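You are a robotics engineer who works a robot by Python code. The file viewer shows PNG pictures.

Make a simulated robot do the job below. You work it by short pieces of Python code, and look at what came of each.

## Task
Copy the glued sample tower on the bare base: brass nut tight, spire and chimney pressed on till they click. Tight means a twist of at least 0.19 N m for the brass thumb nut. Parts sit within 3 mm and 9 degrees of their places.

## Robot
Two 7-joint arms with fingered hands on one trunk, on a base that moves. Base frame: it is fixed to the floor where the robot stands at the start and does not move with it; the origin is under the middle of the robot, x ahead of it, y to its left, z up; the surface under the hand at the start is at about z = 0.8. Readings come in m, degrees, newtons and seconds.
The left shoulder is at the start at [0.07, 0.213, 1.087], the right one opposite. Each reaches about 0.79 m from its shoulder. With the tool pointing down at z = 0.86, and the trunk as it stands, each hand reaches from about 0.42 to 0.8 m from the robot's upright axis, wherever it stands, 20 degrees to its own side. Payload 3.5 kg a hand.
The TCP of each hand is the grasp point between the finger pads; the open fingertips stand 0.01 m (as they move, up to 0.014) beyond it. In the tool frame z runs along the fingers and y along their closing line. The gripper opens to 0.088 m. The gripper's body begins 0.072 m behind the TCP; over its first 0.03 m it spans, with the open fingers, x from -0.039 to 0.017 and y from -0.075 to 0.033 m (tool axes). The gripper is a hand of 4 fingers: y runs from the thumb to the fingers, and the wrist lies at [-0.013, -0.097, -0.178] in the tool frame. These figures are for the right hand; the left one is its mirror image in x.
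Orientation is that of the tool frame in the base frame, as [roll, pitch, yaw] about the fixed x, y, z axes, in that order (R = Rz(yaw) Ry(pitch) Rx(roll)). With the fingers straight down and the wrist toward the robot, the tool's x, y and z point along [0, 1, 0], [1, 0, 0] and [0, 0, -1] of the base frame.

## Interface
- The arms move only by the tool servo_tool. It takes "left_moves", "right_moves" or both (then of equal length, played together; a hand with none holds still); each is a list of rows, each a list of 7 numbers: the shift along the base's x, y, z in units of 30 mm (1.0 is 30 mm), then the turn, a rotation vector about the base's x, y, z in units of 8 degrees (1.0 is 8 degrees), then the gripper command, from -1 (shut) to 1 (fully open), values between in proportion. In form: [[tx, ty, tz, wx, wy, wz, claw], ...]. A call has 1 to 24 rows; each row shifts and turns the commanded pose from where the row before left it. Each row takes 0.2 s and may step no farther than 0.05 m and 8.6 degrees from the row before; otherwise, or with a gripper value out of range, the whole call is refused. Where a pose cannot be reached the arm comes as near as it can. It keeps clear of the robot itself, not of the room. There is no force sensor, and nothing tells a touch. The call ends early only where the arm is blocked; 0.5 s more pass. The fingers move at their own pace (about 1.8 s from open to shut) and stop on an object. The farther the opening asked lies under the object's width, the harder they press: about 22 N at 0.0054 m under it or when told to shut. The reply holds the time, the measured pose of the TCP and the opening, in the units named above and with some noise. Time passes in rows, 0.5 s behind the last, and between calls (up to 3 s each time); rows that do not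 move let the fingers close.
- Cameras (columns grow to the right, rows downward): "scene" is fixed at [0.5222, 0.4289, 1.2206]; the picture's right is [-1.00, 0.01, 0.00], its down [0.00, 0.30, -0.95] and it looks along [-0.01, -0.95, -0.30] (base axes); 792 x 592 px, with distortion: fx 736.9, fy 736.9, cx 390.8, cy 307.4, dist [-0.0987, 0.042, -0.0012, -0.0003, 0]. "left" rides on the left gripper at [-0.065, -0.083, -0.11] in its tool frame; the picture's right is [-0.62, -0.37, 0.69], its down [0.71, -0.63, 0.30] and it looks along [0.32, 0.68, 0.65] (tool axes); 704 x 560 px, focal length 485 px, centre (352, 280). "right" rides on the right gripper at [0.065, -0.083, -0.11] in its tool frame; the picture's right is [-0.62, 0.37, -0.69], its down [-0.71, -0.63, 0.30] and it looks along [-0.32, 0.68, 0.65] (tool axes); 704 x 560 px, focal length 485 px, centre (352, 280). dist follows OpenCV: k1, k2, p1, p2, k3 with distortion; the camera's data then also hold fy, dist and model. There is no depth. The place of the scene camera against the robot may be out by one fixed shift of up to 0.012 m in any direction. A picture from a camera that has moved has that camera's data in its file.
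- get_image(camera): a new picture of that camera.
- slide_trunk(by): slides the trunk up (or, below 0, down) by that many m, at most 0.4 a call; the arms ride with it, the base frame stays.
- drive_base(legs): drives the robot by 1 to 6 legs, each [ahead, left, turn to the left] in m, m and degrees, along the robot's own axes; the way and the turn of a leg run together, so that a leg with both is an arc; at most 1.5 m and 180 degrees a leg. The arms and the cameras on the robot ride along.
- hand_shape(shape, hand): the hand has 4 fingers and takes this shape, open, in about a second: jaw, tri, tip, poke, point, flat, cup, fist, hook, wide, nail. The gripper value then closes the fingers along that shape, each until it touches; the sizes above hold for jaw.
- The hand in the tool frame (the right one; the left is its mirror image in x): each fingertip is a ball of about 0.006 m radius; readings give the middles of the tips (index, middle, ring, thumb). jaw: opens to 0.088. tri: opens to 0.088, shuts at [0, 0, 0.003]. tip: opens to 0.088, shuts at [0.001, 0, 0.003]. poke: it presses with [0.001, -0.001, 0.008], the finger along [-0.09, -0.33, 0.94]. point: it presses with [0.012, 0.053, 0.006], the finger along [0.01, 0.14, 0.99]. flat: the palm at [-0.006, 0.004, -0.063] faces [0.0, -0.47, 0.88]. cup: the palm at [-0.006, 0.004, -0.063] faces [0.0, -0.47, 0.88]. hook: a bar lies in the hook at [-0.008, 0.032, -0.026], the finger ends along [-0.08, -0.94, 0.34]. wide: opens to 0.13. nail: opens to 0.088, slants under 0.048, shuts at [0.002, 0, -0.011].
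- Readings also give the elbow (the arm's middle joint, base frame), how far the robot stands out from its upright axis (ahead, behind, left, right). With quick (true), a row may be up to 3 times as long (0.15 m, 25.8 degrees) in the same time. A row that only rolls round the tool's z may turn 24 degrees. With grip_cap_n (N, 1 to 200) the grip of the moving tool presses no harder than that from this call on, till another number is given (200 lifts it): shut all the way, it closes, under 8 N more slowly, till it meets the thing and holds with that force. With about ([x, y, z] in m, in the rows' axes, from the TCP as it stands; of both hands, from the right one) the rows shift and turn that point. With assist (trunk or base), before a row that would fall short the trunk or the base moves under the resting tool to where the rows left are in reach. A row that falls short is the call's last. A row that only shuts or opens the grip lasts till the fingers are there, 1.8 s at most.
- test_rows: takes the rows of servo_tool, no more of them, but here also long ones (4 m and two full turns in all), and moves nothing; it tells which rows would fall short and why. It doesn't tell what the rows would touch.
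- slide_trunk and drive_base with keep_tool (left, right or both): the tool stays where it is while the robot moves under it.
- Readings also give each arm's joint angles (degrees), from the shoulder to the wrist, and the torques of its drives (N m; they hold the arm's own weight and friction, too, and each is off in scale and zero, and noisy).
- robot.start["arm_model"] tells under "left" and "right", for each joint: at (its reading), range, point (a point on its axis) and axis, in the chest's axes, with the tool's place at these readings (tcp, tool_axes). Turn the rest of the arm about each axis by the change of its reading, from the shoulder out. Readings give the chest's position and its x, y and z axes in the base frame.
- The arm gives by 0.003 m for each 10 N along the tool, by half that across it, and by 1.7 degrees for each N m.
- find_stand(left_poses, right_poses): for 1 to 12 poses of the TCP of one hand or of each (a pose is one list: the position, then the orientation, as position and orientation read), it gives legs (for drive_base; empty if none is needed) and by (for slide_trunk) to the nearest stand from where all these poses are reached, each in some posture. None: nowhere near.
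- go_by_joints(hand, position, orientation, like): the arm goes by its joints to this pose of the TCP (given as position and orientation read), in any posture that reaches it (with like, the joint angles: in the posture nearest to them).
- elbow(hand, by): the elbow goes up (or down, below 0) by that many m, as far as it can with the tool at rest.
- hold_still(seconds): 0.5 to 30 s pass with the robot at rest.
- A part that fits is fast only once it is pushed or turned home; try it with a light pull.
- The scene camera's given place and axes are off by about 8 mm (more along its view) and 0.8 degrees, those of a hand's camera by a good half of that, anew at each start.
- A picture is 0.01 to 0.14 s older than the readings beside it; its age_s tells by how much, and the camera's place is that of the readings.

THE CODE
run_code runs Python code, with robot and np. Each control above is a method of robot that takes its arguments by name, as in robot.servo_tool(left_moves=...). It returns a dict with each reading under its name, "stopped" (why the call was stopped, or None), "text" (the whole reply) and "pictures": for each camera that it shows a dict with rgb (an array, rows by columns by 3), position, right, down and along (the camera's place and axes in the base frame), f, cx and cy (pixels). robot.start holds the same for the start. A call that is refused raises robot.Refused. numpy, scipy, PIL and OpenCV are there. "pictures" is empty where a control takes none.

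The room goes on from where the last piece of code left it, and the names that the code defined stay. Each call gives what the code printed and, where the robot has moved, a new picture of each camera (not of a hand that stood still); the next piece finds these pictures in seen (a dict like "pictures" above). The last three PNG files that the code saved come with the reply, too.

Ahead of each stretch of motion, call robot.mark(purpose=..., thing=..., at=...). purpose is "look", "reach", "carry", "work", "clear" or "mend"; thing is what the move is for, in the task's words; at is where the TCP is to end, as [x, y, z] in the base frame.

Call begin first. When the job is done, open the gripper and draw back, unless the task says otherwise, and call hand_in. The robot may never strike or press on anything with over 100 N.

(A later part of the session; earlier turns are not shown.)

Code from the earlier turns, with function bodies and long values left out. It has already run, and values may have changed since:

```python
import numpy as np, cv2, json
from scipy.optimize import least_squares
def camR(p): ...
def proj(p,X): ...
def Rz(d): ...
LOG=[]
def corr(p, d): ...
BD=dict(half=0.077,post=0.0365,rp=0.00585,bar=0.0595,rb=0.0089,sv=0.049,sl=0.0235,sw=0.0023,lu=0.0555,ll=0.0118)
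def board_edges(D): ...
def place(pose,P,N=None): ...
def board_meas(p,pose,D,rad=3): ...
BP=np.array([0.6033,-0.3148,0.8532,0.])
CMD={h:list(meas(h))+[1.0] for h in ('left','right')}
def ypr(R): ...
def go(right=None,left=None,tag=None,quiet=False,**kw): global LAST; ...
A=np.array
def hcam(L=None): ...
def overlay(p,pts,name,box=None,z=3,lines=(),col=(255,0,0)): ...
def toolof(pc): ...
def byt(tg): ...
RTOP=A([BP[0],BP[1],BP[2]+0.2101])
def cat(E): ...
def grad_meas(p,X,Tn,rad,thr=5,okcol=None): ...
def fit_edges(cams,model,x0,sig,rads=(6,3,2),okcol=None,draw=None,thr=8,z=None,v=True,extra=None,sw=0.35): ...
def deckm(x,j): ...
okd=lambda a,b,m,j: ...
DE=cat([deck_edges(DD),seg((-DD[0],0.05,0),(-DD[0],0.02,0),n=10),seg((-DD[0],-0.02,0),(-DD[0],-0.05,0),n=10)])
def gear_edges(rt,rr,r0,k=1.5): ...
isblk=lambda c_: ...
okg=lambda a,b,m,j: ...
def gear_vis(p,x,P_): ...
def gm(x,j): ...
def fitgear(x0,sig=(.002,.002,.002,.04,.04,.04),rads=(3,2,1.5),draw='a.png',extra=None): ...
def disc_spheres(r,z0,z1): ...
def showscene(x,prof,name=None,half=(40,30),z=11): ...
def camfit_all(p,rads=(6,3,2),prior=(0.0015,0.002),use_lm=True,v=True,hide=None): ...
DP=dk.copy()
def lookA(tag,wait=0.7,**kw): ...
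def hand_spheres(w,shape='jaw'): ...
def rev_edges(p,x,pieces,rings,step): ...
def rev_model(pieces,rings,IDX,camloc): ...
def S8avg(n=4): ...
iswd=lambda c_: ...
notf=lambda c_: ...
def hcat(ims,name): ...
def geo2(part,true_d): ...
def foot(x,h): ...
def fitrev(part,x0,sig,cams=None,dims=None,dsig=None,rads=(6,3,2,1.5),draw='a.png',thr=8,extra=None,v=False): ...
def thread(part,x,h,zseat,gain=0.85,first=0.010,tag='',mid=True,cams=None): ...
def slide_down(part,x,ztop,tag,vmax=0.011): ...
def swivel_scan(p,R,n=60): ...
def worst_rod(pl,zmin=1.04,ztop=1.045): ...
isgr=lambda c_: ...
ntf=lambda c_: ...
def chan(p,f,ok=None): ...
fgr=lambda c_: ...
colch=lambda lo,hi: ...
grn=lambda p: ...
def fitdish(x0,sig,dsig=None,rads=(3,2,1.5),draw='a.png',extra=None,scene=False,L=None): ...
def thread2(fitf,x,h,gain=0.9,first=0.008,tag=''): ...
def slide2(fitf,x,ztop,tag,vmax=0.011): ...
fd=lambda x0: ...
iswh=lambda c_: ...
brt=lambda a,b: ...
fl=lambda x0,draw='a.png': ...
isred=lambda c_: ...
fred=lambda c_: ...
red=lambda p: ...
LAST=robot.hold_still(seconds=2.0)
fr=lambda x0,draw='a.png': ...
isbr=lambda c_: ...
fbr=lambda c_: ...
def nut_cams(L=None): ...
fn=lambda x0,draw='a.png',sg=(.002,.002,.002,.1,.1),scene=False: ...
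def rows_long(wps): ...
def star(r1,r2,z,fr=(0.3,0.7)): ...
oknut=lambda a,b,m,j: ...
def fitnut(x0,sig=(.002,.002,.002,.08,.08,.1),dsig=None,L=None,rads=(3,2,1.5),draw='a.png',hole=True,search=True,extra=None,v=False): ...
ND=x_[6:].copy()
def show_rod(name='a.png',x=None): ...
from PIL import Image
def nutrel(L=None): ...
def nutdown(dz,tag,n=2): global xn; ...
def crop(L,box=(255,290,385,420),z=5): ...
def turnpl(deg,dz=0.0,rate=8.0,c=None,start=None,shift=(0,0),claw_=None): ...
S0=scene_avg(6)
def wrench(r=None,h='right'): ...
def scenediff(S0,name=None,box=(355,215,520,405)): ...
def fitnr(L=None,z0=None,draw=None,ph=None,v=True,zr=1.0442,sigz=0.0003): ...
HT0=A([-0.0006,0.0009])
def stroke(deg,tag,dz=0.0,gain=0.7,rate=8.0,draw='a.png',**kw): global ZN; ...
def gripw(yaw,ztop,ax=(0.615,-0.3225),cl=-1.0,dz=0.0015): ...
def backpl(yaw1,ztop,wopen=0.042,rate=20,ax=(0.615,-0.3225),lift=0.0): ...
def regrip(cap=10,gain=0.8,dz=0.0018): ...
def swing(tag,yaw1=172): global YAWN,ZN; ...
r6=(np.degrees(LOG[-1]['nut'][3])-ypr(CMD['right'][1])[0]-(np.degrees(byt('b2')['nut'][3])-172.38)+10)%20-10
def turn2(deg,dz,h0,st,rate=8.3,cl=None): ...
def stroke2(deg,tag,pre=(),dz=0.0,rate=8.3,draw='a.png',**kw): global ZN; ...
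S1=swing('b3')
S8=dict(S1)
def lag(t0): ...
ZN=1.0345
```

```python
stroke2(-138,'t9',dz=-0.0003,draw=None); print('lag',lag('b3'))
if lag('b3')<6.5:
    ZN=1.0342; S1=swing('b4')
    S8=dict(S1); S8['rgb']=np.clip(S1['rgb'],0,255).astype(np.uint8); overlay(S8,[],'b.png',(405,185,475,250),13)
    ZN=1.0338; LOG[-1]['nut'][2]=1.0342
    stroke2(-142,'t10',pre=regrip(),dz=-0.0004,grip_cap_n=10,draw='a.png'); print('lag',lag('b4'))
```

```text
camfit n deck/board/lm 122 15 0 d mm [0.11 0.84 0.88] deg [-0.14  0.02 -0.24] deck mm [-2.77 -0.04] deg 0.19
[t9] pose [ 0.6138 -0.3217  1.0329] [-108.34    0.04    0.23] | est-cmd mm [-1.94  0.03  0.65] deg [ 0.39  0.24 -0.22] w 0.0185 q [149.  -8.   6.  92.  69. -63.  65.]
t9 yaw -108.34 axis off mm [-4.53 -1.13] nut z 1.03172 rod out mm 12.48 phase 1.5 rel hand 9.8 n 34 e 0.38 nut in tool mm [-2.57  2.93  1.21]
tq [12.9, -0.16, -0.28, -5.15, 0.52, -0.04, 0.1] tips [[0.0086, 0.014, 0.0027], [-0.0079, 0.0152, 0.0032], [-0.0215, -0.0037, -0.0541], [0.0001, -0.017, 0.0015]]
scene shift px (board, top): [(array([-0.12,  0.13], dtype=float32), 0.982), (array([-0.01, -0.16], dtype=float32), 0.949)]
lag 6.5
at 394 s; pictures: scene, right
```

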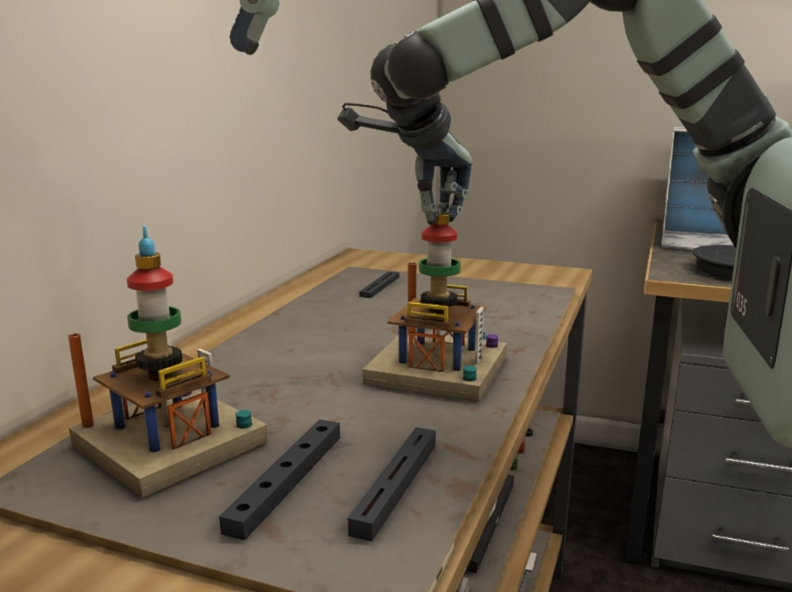

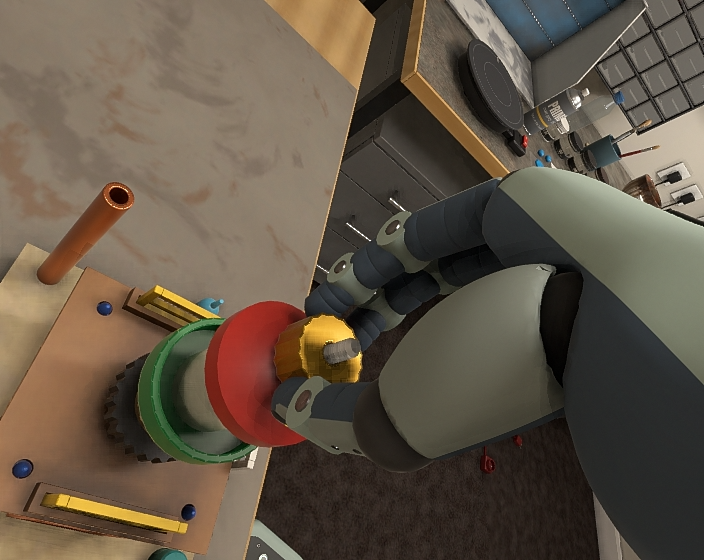

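```python
DP0=DP.copy(); DP=DP+A([0.0003,-0.00025,0,0,0,np.radians(0.18)])
def camfit_all(p,rads=(6,3,2),prior=(0.0015,0.002),use_lm=False,v=True,hide=None):
    PB=place(BP,board_edges(BD)[0]); y=np.zeros(6); X,Tn=deckm(DP,0)
    for it,rad in enumerate(rads):
        q=corr(p,y); ok,m,n=grad_meas(q,X,Tn,rad,8,lambda a,b,m:okd(a,b,m,0))
        ok&=~((np.abs(DE[0][:,1])>0.0435)&(np.abs(DE[0][:,1])<0.0505)&(np.abs(DE[0][:,0])<0.029)&(DE[0][:,2]>0.003))
        i,mb,nb=board_meas(q,BP,BD,rad) if it else ([],None,None)
        def f(y):
            q=corr(p,y); r=[((proj(q,X[ok])-m[ok])*n[ok]).sum(1)/0.6,((proj(q,PB[i])-mb)*nb).sum(1)/0.7 if len(i) else []]
            return np.concatenate(r+[y[:3]/prior[0],y[3:6]/prior[1]])
        res=least_squares(f,y,loss='cauchy',f_scale=max(1.5,rad/2),x_scale=[1e-3]*3+[3e-3]*3); y=res.x
    if v: print('  camfit n',int(ok.sum()),len(i),'d mm',(y[:3]*1000).round(2),'deg',np.degrees(y[3:6]).round(2),'rms',round(float(np.median(abs(res.fun))*1.48*0.6),2))
    return np.r_[y,0,0,0],int(ok.sum())+len(i),DP
for t in ('t7','b3','t8','t9'):
    L=byt(t); p=hcam(L); y,n,_=camfit_all(p); L['pc']=corr(p,y[:6]); est=toolof(L['pc']); print(t,est[0],ypr(est[1]),'est-cmd',((est[0]-L['cmd'][0])*1000).round(2)); ZN=1.0345; fitnr(L,draw='a.png')
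CMD['right'][:2]=est; print(lag('b3'))
```

```text
camfit n 129 23 d mm [ 0.03 -0.73 -1.  ] deg [-0.07 -0.15 -0.18] rms 0.28
t7 [ 0.6177 -0.3209  1.034 ] [-107.69    0.2    -0.18] est-cmd [ 0.77 -0.23  0.57]
t7 yaw -107.69 axis off mm [-0.82 -0.94] nut z 1.03379 rod out mm 10.32 phase 14.8 rel hand 2.5 n 28 e 0.32 nut in tool mm [-2.6   3.46  0.24]
  camfit n 89 33 d mm [ 0.16  1.68 -0.99] deg [-0.   -0.17  0.05] rms 0.48
b3 [ 0.6153 -0.3234  1.0342] [172.15  -0.17   0.06] est-cmd [-0.07 -0.69  0.37]
b3 yaw 172.15 axis off mm [ 0.04 -0.12] nut z 1.03501 rod out mm 9.12 phase 15.6 rel hand 3.4 n 48 e 0.27 nut in tool mm [-0.72  0.42 -0.84]
  camfit n 88 29 d mm [0.27 0.42 0.25] deg [ 0.06 -0.09 -0.08] rms 0.19
t8 [ 0.6137 -0.3223  1.0326] [29.95  0.39 -0.05] est-cmd [-0.5   0.76 -0.04]
t8 yaw 29.95 axis off mm [-0.05  0.11] nut z 1.03483 rod out mm 9.34 phase 16.9 rel hand 7.0 n 21 e 0.12 nut in tool mm [-0.71  0.99 -2.21]
  camfit n 125 21 d mm [-0.76 -1.   -0.14] deg [-0.21 -0.27 -0.18] rms 0.41
t9 [ 0.6163 -0.3222  1.0331] [-108.33    0.23    0.46] est-cmd [ 0.58 -0.51  0.77]
t9 yaw -108.33 axis off mm [-1.79 -1.4 ] nut z 1.03215 rod out mm 12.05 phase 2.3 rel hand 10.7 n 32 e 0.35 nut in tool mm [-2.44  2.6   0.88]
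7.2
at 394 s; pictures: a.png
```

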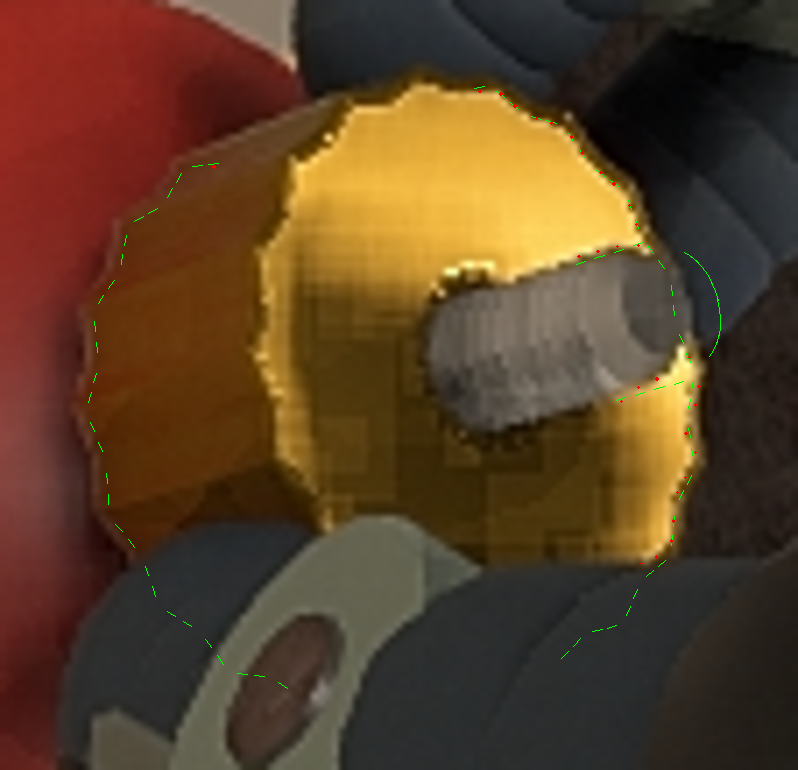

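```python
def fitnr(L=None,z0=None,draw=None,ph=None,v=True,sigz=0.0008):
    L=L or LOG[-1]; pc=L['pc']; best=None; z0=z0 or ZN
    d_=(pc['position']-RTOP)[:2]; d_/=np.linalg.norm(d_); e_=A([-d_[1],d_[0]])
    for k in ((0,5,10,15) if ph is None else (ph,)):
        PP=(star(1,1,0)[0]@Rz(k).T)[:,:2]; P0=PP@d_; far=(P0<-0.12)&(abs(PP@e_)>0.36); near=P0>0.3
        def md(y,j):
            d=ND; a=star(d[0],d[1],-d[4]); b=star(d[0],d[1],-d[2]+d[4]); P_,T_=cat([(a[0][far],a[1][far]),(b[0][near],b[1][near])]); R=Rz(np.degrees(y[3]))
            return P_@R.T+y[:3],T_@R.T
        okc=lambda a,b,m,j:(isbr(a)^isbr(b))&~((a[:,1]>a[:,0])|(b[:,1]>b[:,0]))|oknut(a,b,m,j)
        x=fit_edges([pc],md,[RTOP[0],RTOP[1]-0.0001,z0,np.radians(k)],[.0003,.0003,sigz,.1],rads=(3,2,1.5),okcol=okc,thr=5,v=False)
        ok,m,n=grad_meas(pc,*md(x,0),1.5,5,lambda a,b,m:okc(a,b,m,0)); e=np.mean(np.minimum(abs(((proj(pc,md(x,0)[0])-m)*n).sum(1)[ok]),0.7))
        if best is None or e<best[0]: best=(e,x,md,int(ok.sum()))
    e,x,md,n=best
    if draw: fit_edges([pc],md,x,np.full(len(x),1e-7),rads=(1.5,),okcol=oknut,thr=5,v=False,draw=draw)
    tp,tR=toolof(pc); yw=ypr(tR)[0]; L['nut']=x; L['ht']=tR.T@(x[:3]-tp)
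    if v: print(L['tag'],'yaw',yw,'axis off mm',((x[:2]-RTOP[:2])*1000).round(2),'nut z',x[2].round(5),'phase',round(np.degrees(x[3])%20,1),'rel hand',round((np.degrees(x[3])-yw)%20,1),'n',n,'e',round(e,2),'nut in tool mm',(L['ht']*1000).round(2))
    return x
ZN=1.0342; S1=swing('b4')
S8=dict(S1); S8['rgb']=np.clip(S1['rgb'],0,255).astype(np.uint8); overlay(S8,[],'b.png',(405,185,475,250),13)
fitnr(draw='a.png');
```

```text
camfit n 90 32 d mm [-1.06  0.73 -1.01] deg [ 0.03 -0.09  0.11] rms 0.48
[b4] pose [ 0.6152 -0.3223  1.0329] [172.5   -0.02  -0.09] | est-cmd mm [-0.16  0.41 -0.11] deg [0.04 0.09 0.5 ] w 0.0442 q [ 144.   15.   -5.   76.  -18. -104. -154.]
b4 yaw 172.5 axis off mm [-0.33  0.26] nut z 1.03427 phase 1.2 rel hand 8.7 n 34 e 0.31 nut in tool mm [ 0.03  0.61 -1.38]
scene shift px (board, top): [(array([-0.09,  0.06], dtype=float32), 0.983), (array([0.07, 0.01], dtype=float32), 0.969)]
b4 yaw 172.5 axis off mm [-0.35  0.26] nut z 1.03425 phase 1.5 rel hand 9.0 n 35 e 0.32 nut in tool mm [ 0.04  0.62 -1.36]
at 400 s; pictures: scene, right, b.png, a.png
```

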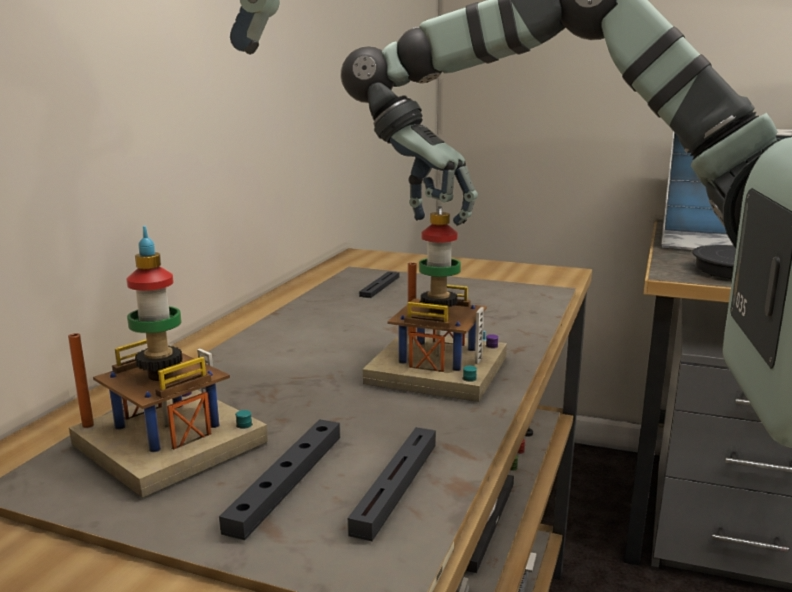

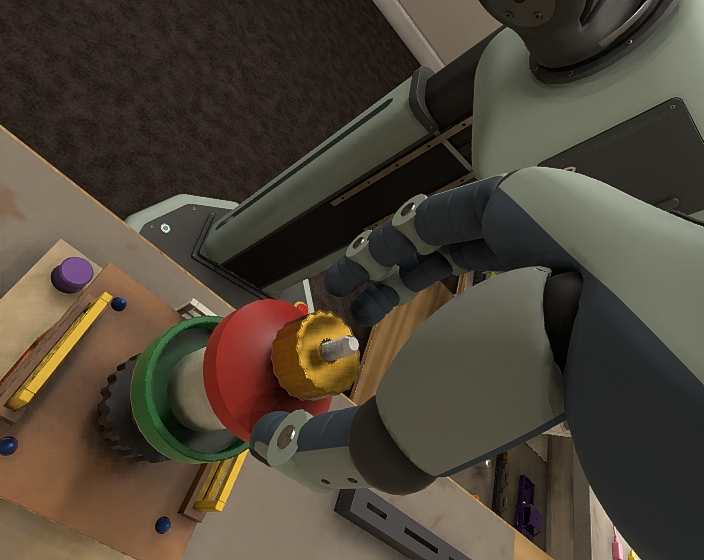

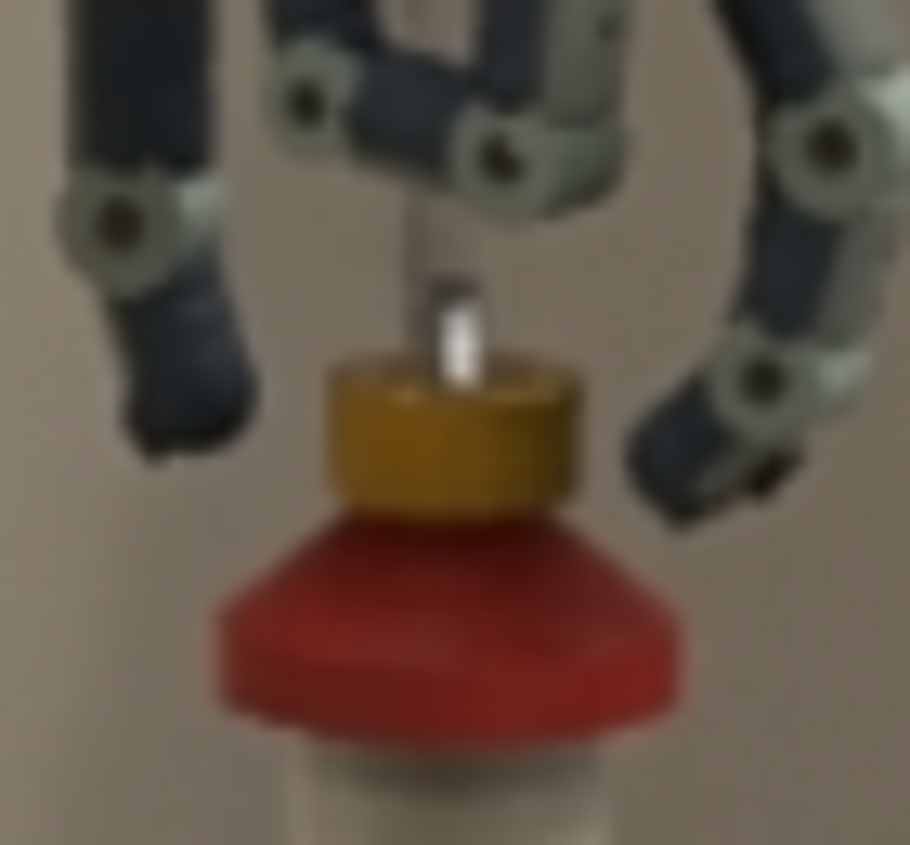

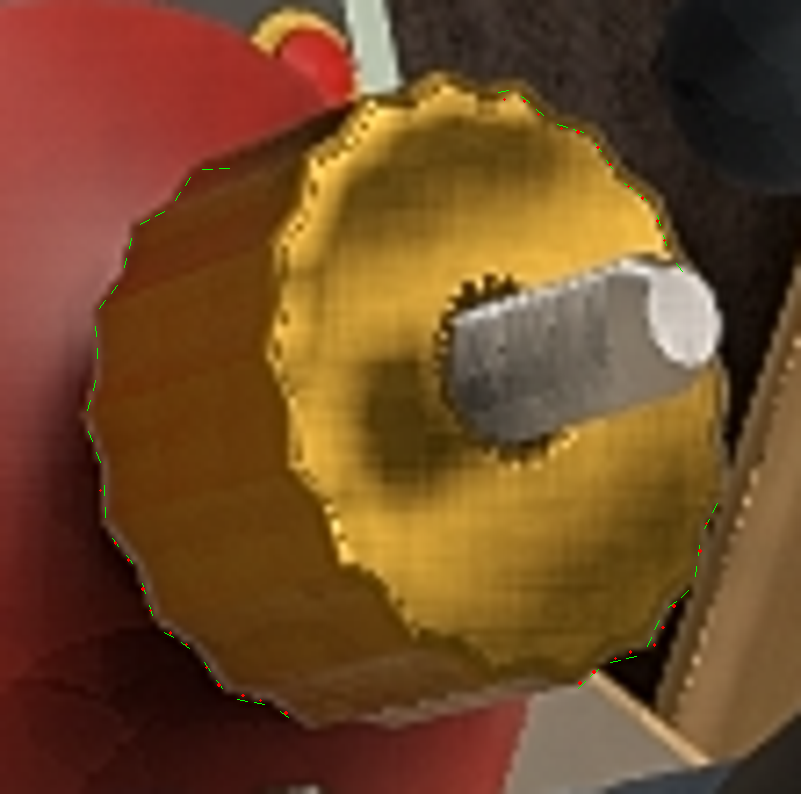

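```python
ZN=1.0339
stroke2(-142,'t10',pre=regrip(),dz=-0.0004,grip_cap_n=10,draw='a.png'); print('lag',lag('b4'))
```

```text
camfit n 95 27 d mm [ 0.82  0.99 -0.18] deg [ 0.14 -0.07 -0.05] rms 0.17
[t10] pose [ 0.6134 -0.3236  1.0328] [30.51  0.26 -0.22] | est-cmd mm [-0.12 -1.56  0.76] deg [ 0.34 -0.05  0.01] w 0.0198 q [167.  66.  38. 118.  61. -16. -58.]
t10 yaw 30.51 axis off mm [0.04 0.04] nut z 1.03404 phase 2.5 rel hand 12.0 n 13 e 0.22 nut in tool mm [ 0.17  1.99 -1.23]
tq [7.2, -8.58, 6.2, -1.41, -1.0, -0.34, 0.21] tips [[0.0072, 0.0163, 0.0028], [-0.007, 0.0163, 0.0025], [-0.0216, -0.0031, -0.0556], [0.0003, -0.0172, 0.0028]]
scene shift px (board, top): [(array([-0.06,  0.04], dtype=float32), 0.956), (array([ 0.07, -0.11], dtype=float32), 0.93)]
lag 3.0
at 405 s; pictures: scene, right, a.png
```

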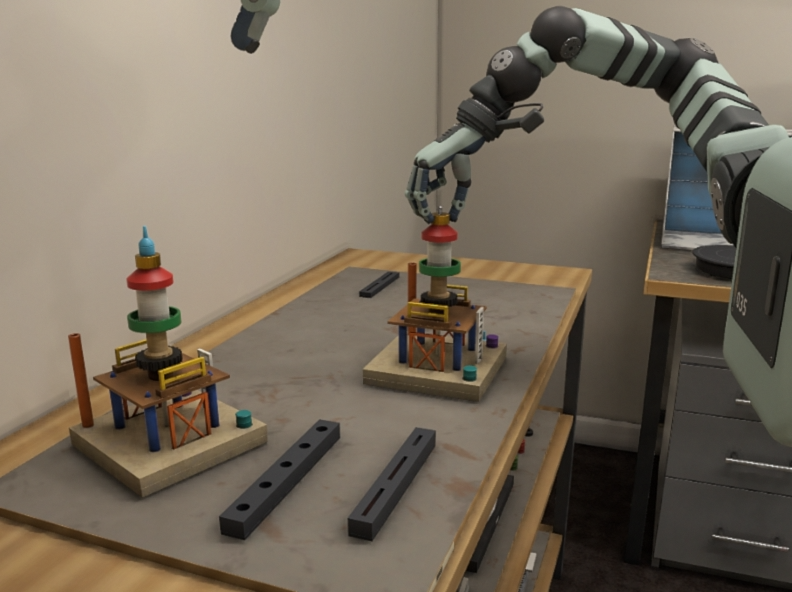

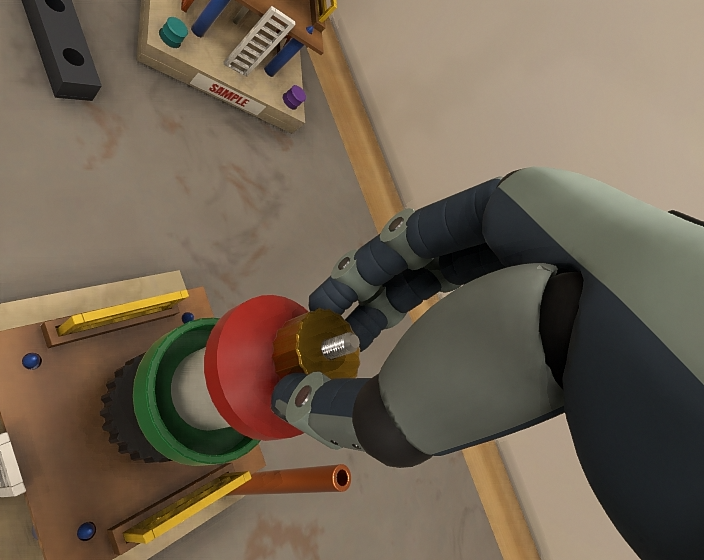

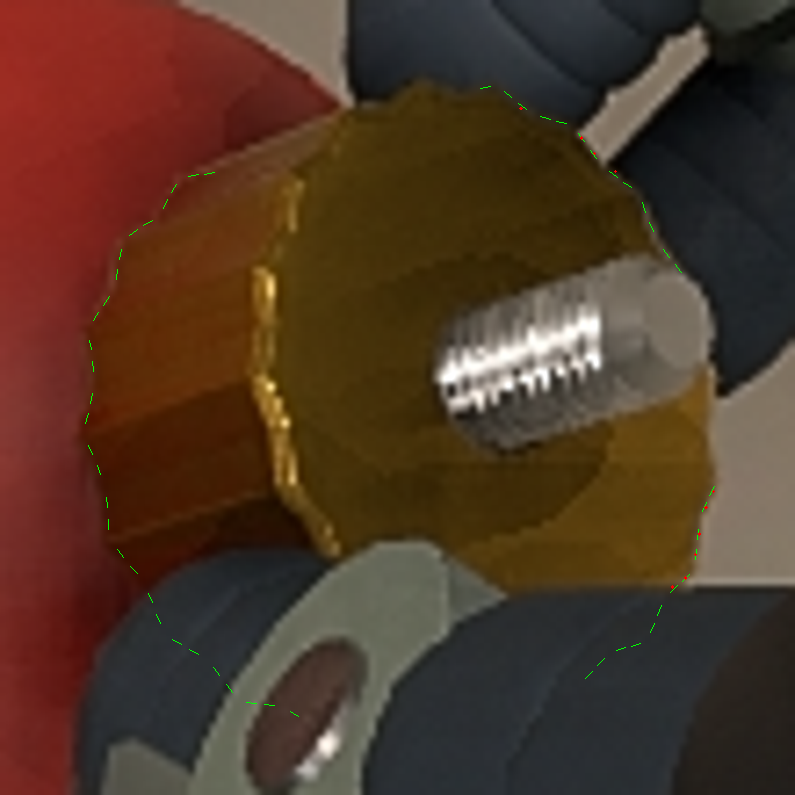

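```python
ZN=1.0336
stroke2(-138,'t11',dz=-0.0005,draw='a.png'); print('lag',lag('b4'))
```

```text
camfit n 102 19 d mm [-3.04 -7.93  2.05] deg [-1.42 -0.09 -0.88] rms 0.84
[t11] pose [ 0.6164 -0.3246  1.0302] [-108.39   -0.94    0.62] | est-cmd mm [ 0.65 -3.17 -2.08] deg [ 1.16  0.89 -0.91] w 0.0206 q [148.  -8.   6.  91.  70. -63.  64.]
t11 yaw -108.39 axis off mm [-0.   -0.04] nut z 1.03334 phase 8.9 rel hand 17.3 n 1 e 0.12 nut in tool mm [-2.07 -1.55 -3.07]
tq [12.18, 0.99, -0.13, -4.69, 0.08, 0.23, 0.09] tips [[0.0078, 0.0171, 0.0035], [-0.007, 0.0163, 0.0025], [-0.0216, -0.0031, -0.0556], [0.0, -0.0151, 0.002]]
scene shift px (board, top): [(array([-0.05,  0.14], dtype=float32), 0.984), (array([ 0.12, -0.01], dtype=float32), 0.948)]
lag 8.2
at 409 s; pictures: scene, right, a.png
```

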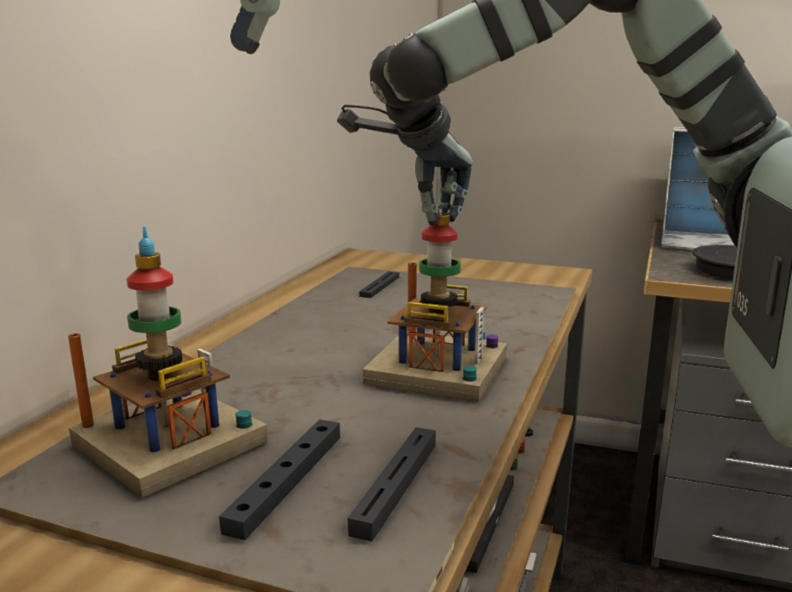

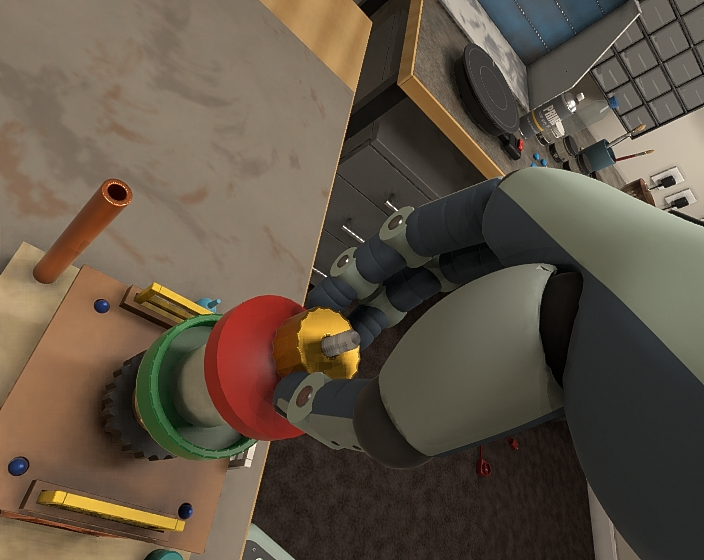

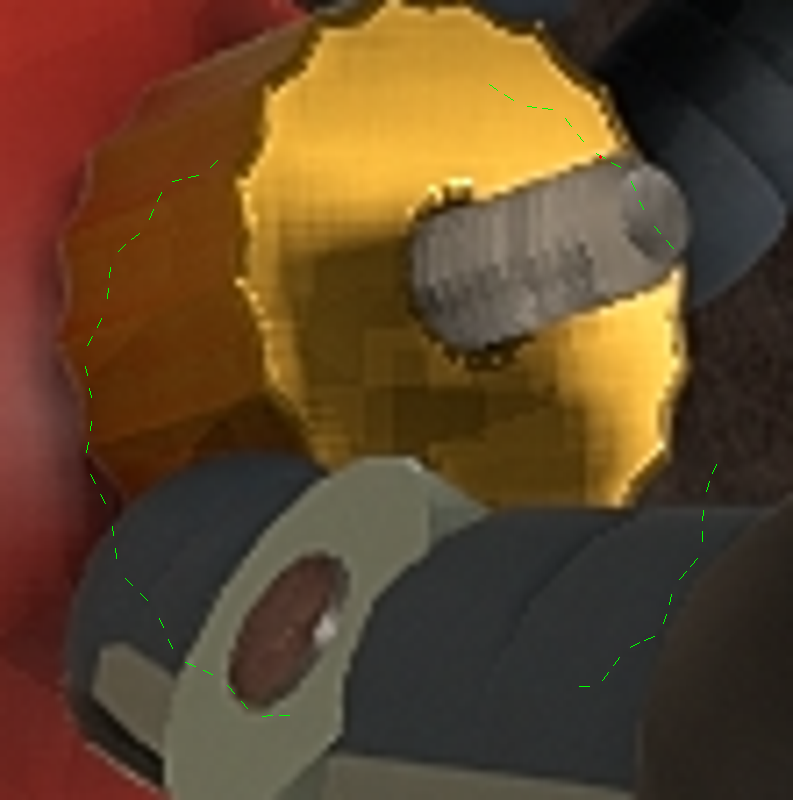

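```python
def camfit1(p,y0,rads,prior=(0.0015,0.002),b0=True):
    PB=place(BP,board_edges(BD)[0]); y=A(y0,float); X,Tn=deckm(DP,0)
    keep=~((np.abs(DE[0][:,1])>0.0435)&(np.abs(DE[0][:,1])<0.0505)&(np.abs(DE[0][:,0])<0.029)&(DE[0][:,2]>0.003))
    for it,rad in enumerate(rads):
        q=corr(p,y); ok,m,n=grad_meas(q,X,Tn,rad,8,lambda a,b,m:okd(a,b,m,0)); ok&=keep
        i,mb,nb=board_meas(q,BP,BD,rad) if (it or b0) else ([],None,None)
        def f(y):
            q=corr(p,y); r=[((proj(q,X[ok])-m[ok])*n[ok]).sum(1)/0.6,((proj(q,PB[i])-mb)*nb).sum(1)/0.7 if len(i) else []]
            return np.concatenate(r)
        def g(y):
            e=f(y); c_=max(1.5,rad/2); return np.r_[np.sign(e)*c_*np.sqrt(np.log1p((e/c_)**2)),y[:3]/prior[0],y[3:6]/prior[1]]
        y=least_squares(g,y,x_scale=[1e-3]*3+[3e-3]*3).x
    e=f(y); return y,np.exp(-0.5*e**2).sum()-0.5*((y[:3]/prior[0])**2).sum()-0.5*((y[3:]/prior[1])**2).sum(),len(e)
def camfit_all(p,v=True,hint=None,**kw):
    tp,tR=toolof(p); starts=[np.zeros(6)]
    hp=hint if hint is not None else CMD['right'][0]
    if np.linalg.norm(hp-tp)<0.006: starts.append(np.r_[camR(p)@(hp-tp),0,0,0])
    starts.append(np.r_[camR(p)@A([0,0,-0.0015]),0,0,0])
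    res=[camfit1(p,s,r,b0=b) for s in starts for r,b in (((6,3,2),True),((3,2,1.5),True))]
    y,sc_,n=max(res,key=lambda r:r[1])
    if v: print('  camfit n',n,'score',[int(r[1]) for r in res],'d mm',(y[:3]*1000).round(2),'deg',np.degrees(y[3:6]).round(2))
    return np.r_[y,0,0,0],n,DP
for t,z in (('t9',1.0343),('b4',1.0343),('t10',1.0339),('t11',1.0335)):
    L=byt(t); p=hcam(L); y,n,_=camfit_all(p,hint=L['cmd'][0]); L['pc']=corr(p,y[:6]); est=toolof(L['pc']); print(t,est[0],ypr(est[1]),'est-cmd',((est[0]-L['cmd'][0])*1000).round(2)); ZN=z; fitnr(L,draw='a.png')
CMD['right'][:2]=est; print(lag('b4'))
```

```text
camfit n 151 score [108, 111, 111, 112, 108, 113] d mm [-1.08 -0.74 -0.31] deg [-0.14 -0.2  -0.2 ]
t9 [ 0.6164 -0.3221  1.033 ] [-108.3     0.2     0.37] est-cmd [ 0.71 -0.34  0.73]
t9 yaw -108.3 axis off mm [-0.22  0.06] nut z 1.03403 phase 1.5 rel hand 9.8 n 19 e 0.27 nut in tool mm [-1.47  0.91 -1.02]
  camfit n 125 score [86, 92, 86, 91, 86, 96] d mm [-1.05  0.4  -0.79] deg [-0.02 -0.1   0.09]
b4 [ 0.615  -0.3224  1.0328] [172.48  -0.05  -0.04] est-cmd [-0.42  0.36 -0.2 ]
b4 yaw 172.48 axis off mm [-0.56  0.19] nut z 1.03421 phase 1.6 rel hand 9.1 n 35 e 0.33 nut in tool mm [ 0.05  0.58 -1.41]
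  camfit n 121 score [111, 111, 111, 111, 111, 111] d mm [ 0.82  0.93 -0.17] deg [ 0.13 -0.07 -0.05]
t10 [ 0.6134 -0.3236  1.0328] [30.5   0.26 -0.21] est-cmd [-0.12 -1.54  0.76]
t10 yaw 30.5 axis off mm [0.04 0.06] nut z 1.03405 phase 2.5 rel hand 12.0 n 13 e 0.22 nut in tool mm [ 0.17  1.99 -1.23]
  camfit n 149 score [108, 53, 112, 54, 110, 52] d mm [-0.92 -1.08 -1.9 ] deg [-0.14 -0.15 -0.08]
t11 [ 0.6154 -0.3201  1.0325] [-108.01    0.11   -0.4 ] est-cmd [-0.4   1.34  0.18]
t11 yaw -108.01 axis off mm [-0.26  0.07] nut z 1.03335 phase 5.5 rel hand 13.5 n 21 e 0.26 nut in tool mm [ 0.1   2.4  -0.85]
4.4
at 409 s; pictures: a.png
```

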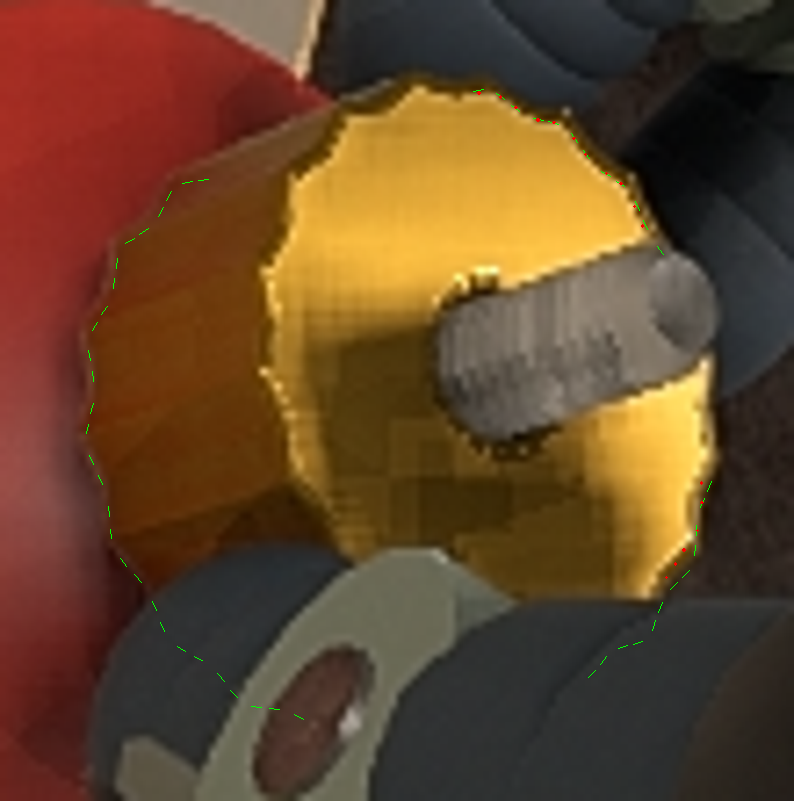

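```python
ZN=1.0334; S1=swing('b5')
S8=dict(S1); S8['rgb']=np.clip(S1['rgb'],0,255).astype(np.uint8); overlay(S8,[],'b.png',(405,185,475,250),13)
fitnr(draw='a.png');
```

```text
camfit n 141 score [100, 92, 100, 106, 96, 101] d mm [-0.22  0.2  -2.58] deg [-0.05 -0.05 -0.05]
[b5] pose [ 0.6164 -0.323   1.0323] [172.15   0.18   0.18] | est-cmd mm [ 1.   -0.29  0.13] deg [-0.2  -0.15  0.15] w 0.0435 q [ 144.   15.   -5.   76.  -18. -104. -153.]
b5 yaw 172.15 axis off mm [0.02 0.11] nut z 1.03357 phase 5.2 rel hand 13.0 n 33 e 0.32 nut in tool mm [-0.4   1.47 -1.24]
scene shift px (board, top): [(array([-0.06,  0.09], dtype=float32), 0.982), (array([0.11, 0.04], dtype=float32), 0.961)]
b5 yaw 172.15 axis off mm [0.06 0.08] nut z 1.03362 phase 5.4 rel hand 13.2 n 35 e 0.33 nut in tool mm [-0.37  1.43 -1.3 ]
at 414 s; pictures: scene, right, b.png, a.png
```

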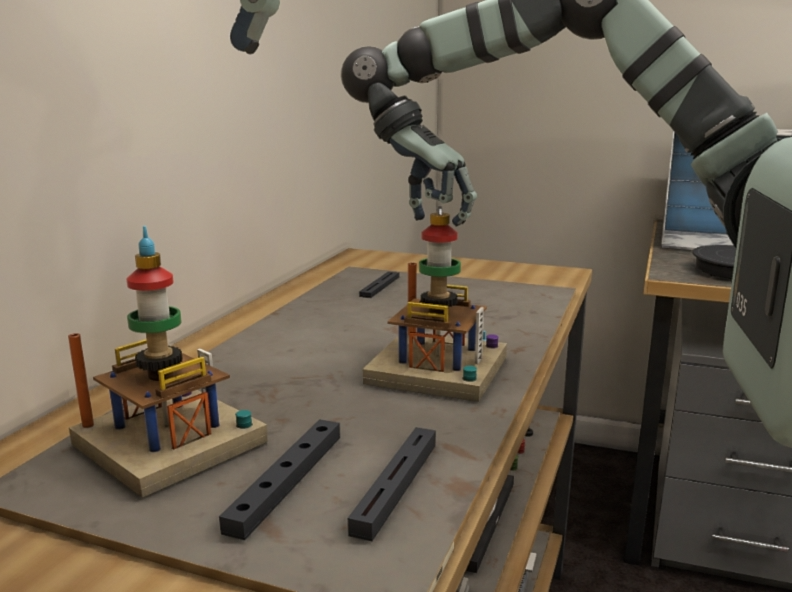

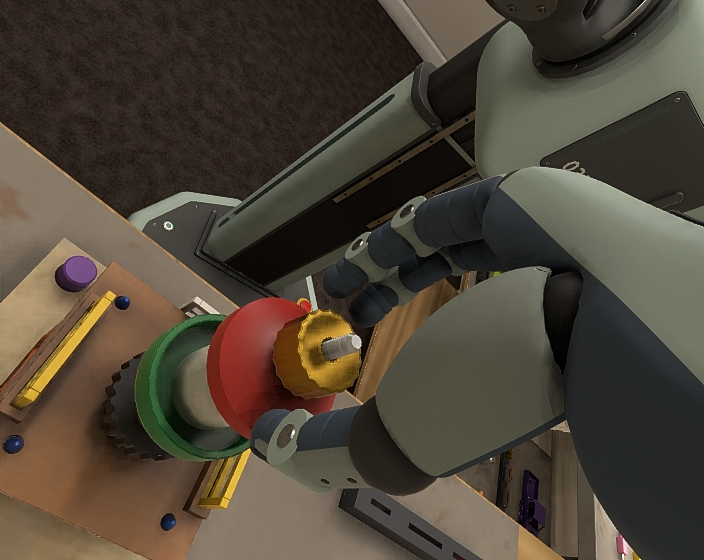

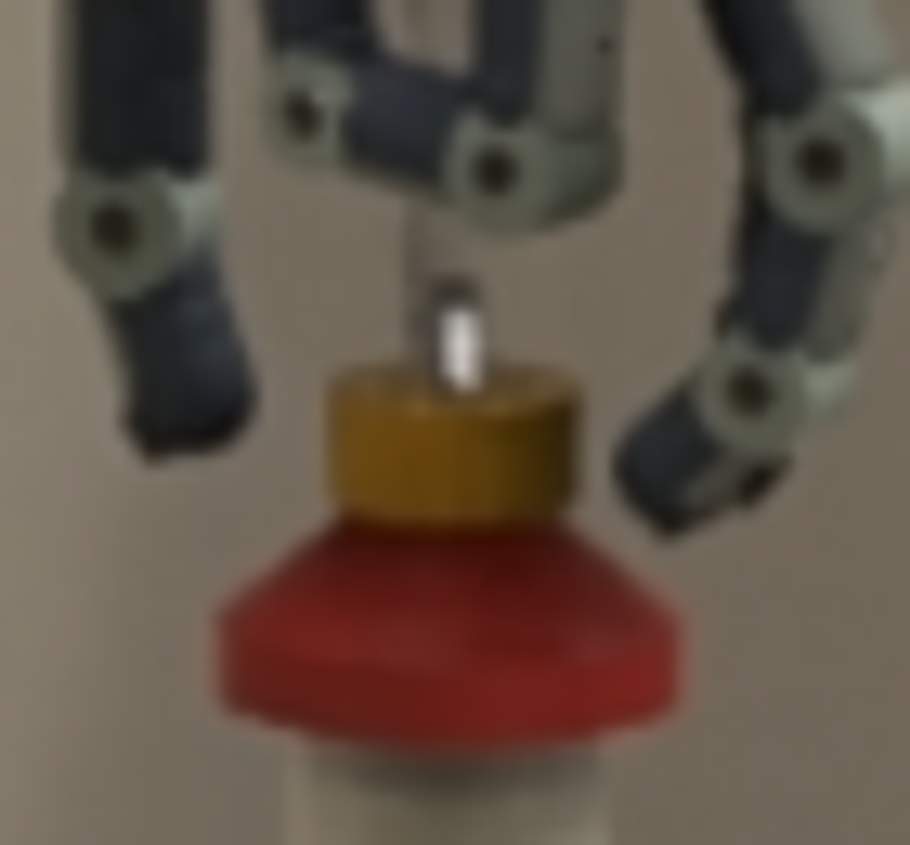

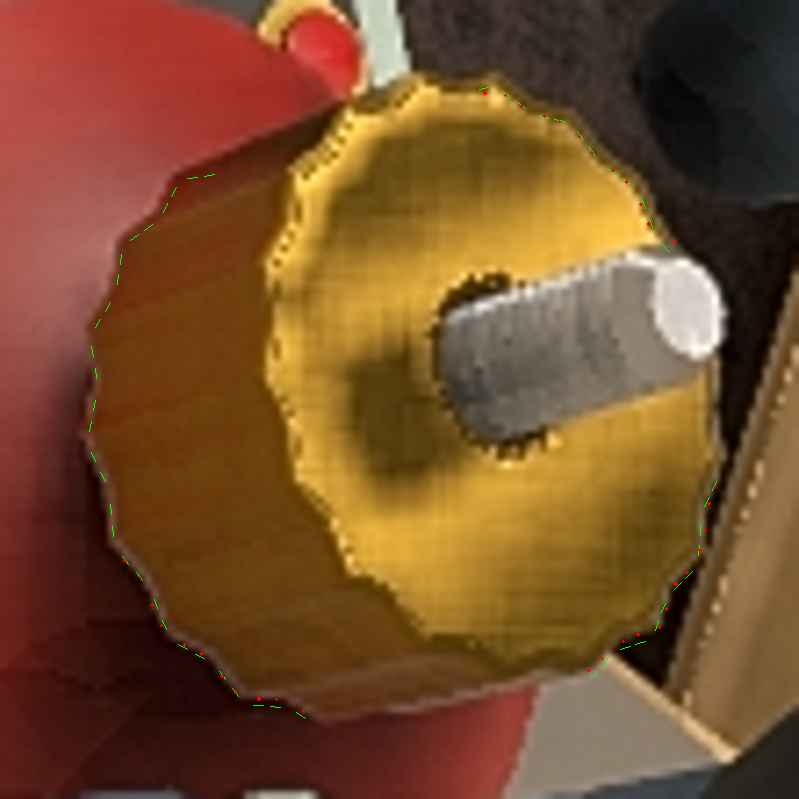

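```python
ZN=1.0333
stroke2(-94,'t12',pre=regrip(dz=0.002),dz=-0.0003,grip_cap_n=14,draw='a.png'); print('lag',lag('b5'))
```

```text
camfit n 140 score [95, 105, 96, 114, 96, 108] d mm [ 1.28 -0.01 -0.46] deg [-0.1  -0.16 -0.13]
[t12] pose [ 0.6138 -0.3228  1.0315] [78.22 -0.15  0.24] | est-cmd mm [-0.6   0.33  0.21] deg [-0.26 -0.1   0.07] w 0.0189 q [168.  48.  10. 102.  25. -55. -96.]
t12 yaw 78.22 axis off mm [-0.26  0.3 ] nut z 1.03375 phase 16.7 rel hand 18.5 n 11 e 0.18 nut in tool mm [-0.79  0.78 -2.22]
tq [8.88, -8.39, 4.9, -3.52, -0.48, -0.16, 0.13] tips [[0.007, 0.0147, 0.0031], [-0.0075, 0.0148, 0.0036], [-0.0207, -0.0044, -0.055], [-0.001, -0.016, 0.0023]]
scene shift px (board, top): [(array([0.01, 0.07], dtype=float32), 0.95), (array([-0.13,  0.03], dtype=float32), 0.918)]
lag 5.2
at 418 s; pictures: scene, right, a.png
```

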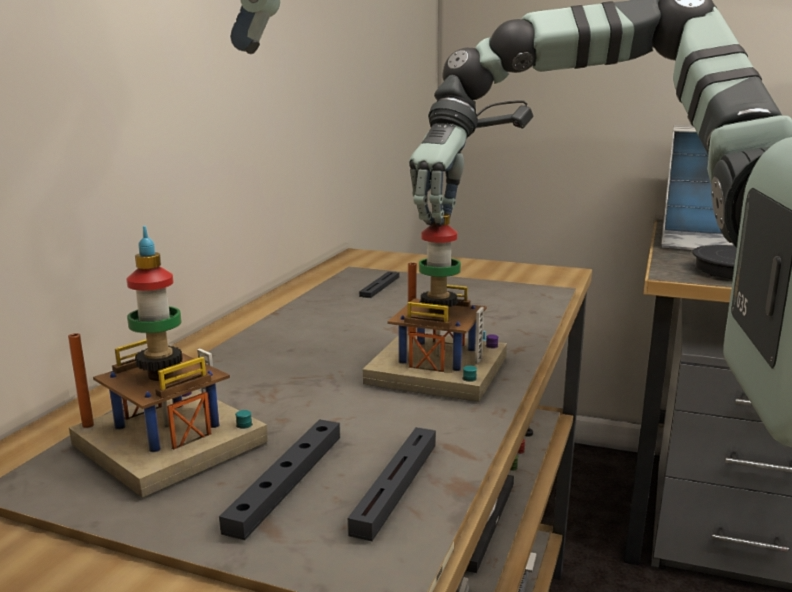

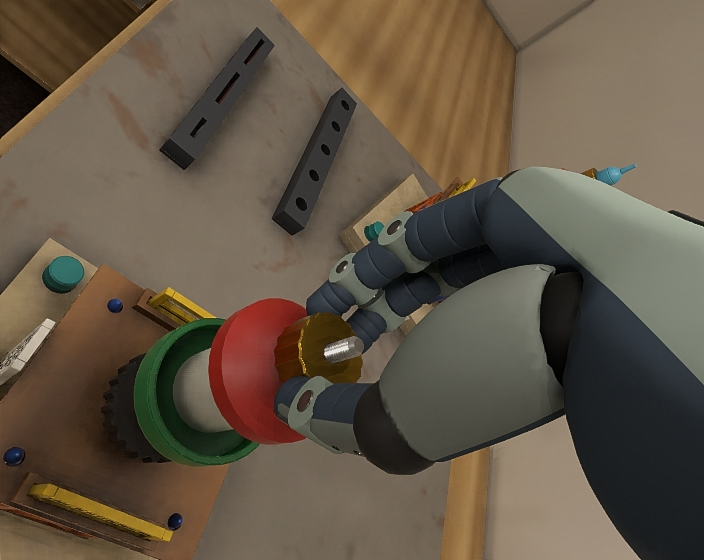

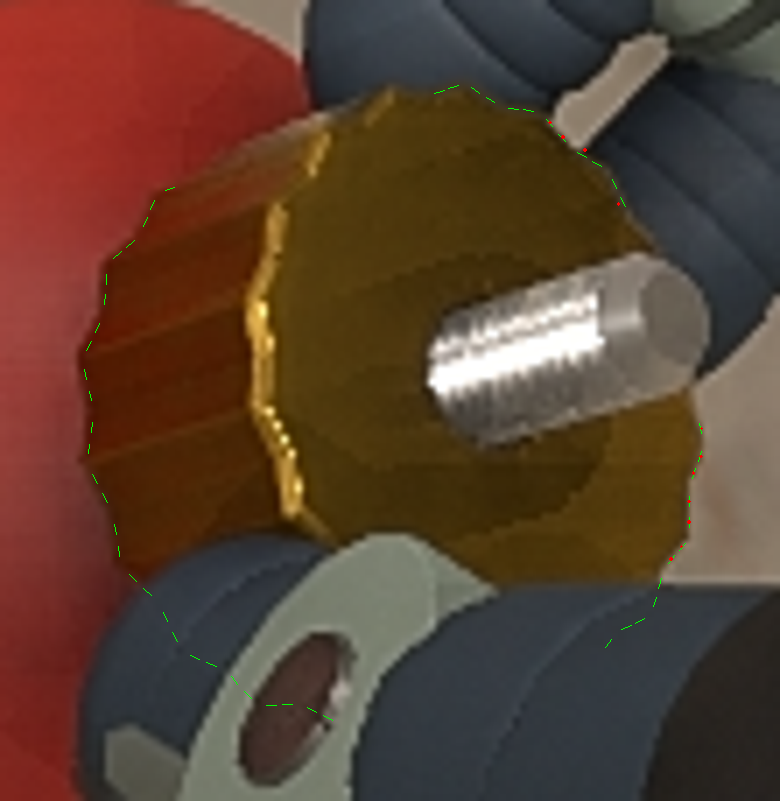

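```python
ZN=1.0333
stroke2(-30,'t13',dz=0,draw='a.png',rate=6); print('lag',lag('b5'))
ims=[crop(byt(t),(240,270,400,430),5) for t in ('t12','t13')]
W=Image.new('RGB',(1600,800)); [W.paste(im,(800*i,0)) for i,im in enumerate(ims)]; W.save('b.png')
```

```text
camfit n 151 score [119, 120, 120, 119, 120, 120] d mm [-0.02 -0.78 -1.63] deg [-0.09  0.01 -0.1 ]
[t13] pose [ 0.6134 -0.3221  1.0311] [48.49 -0.36  0.22] | est-cmd mm [-0.25  0.32 -0.46] deg [-0.13 -0.16  0.27] w 0.0189 q [170.  63.  28. 112.  52. -29. -76.]
t13 yaw 48.49 axis off mm [-0.2   0.55] nut z 1.0331 phase 9.1 rel hand 0.6 n 11 e 0.12 nut in tool mm [-0.93  1.03 -2.04]
tq [7.39, -9.79, 5.92, -2.98, -0.76, 0.19, 0.13] tips [[0.007, 0.0147, 0.0031], [-0.0075, 0.0148, 0.0036], [-0.0207, -0.0044, -0.055], [-0.001, -0.016, 0.0023]]
scene shift px (board, top): [(array([-0.03,  0.05], dtype=float32), 0.962), (array([-0.06,  0.05], dtype=float32), 0.945)]
lag 7.3
at 420 s; pictures: scene, right, a.png, b.png
```

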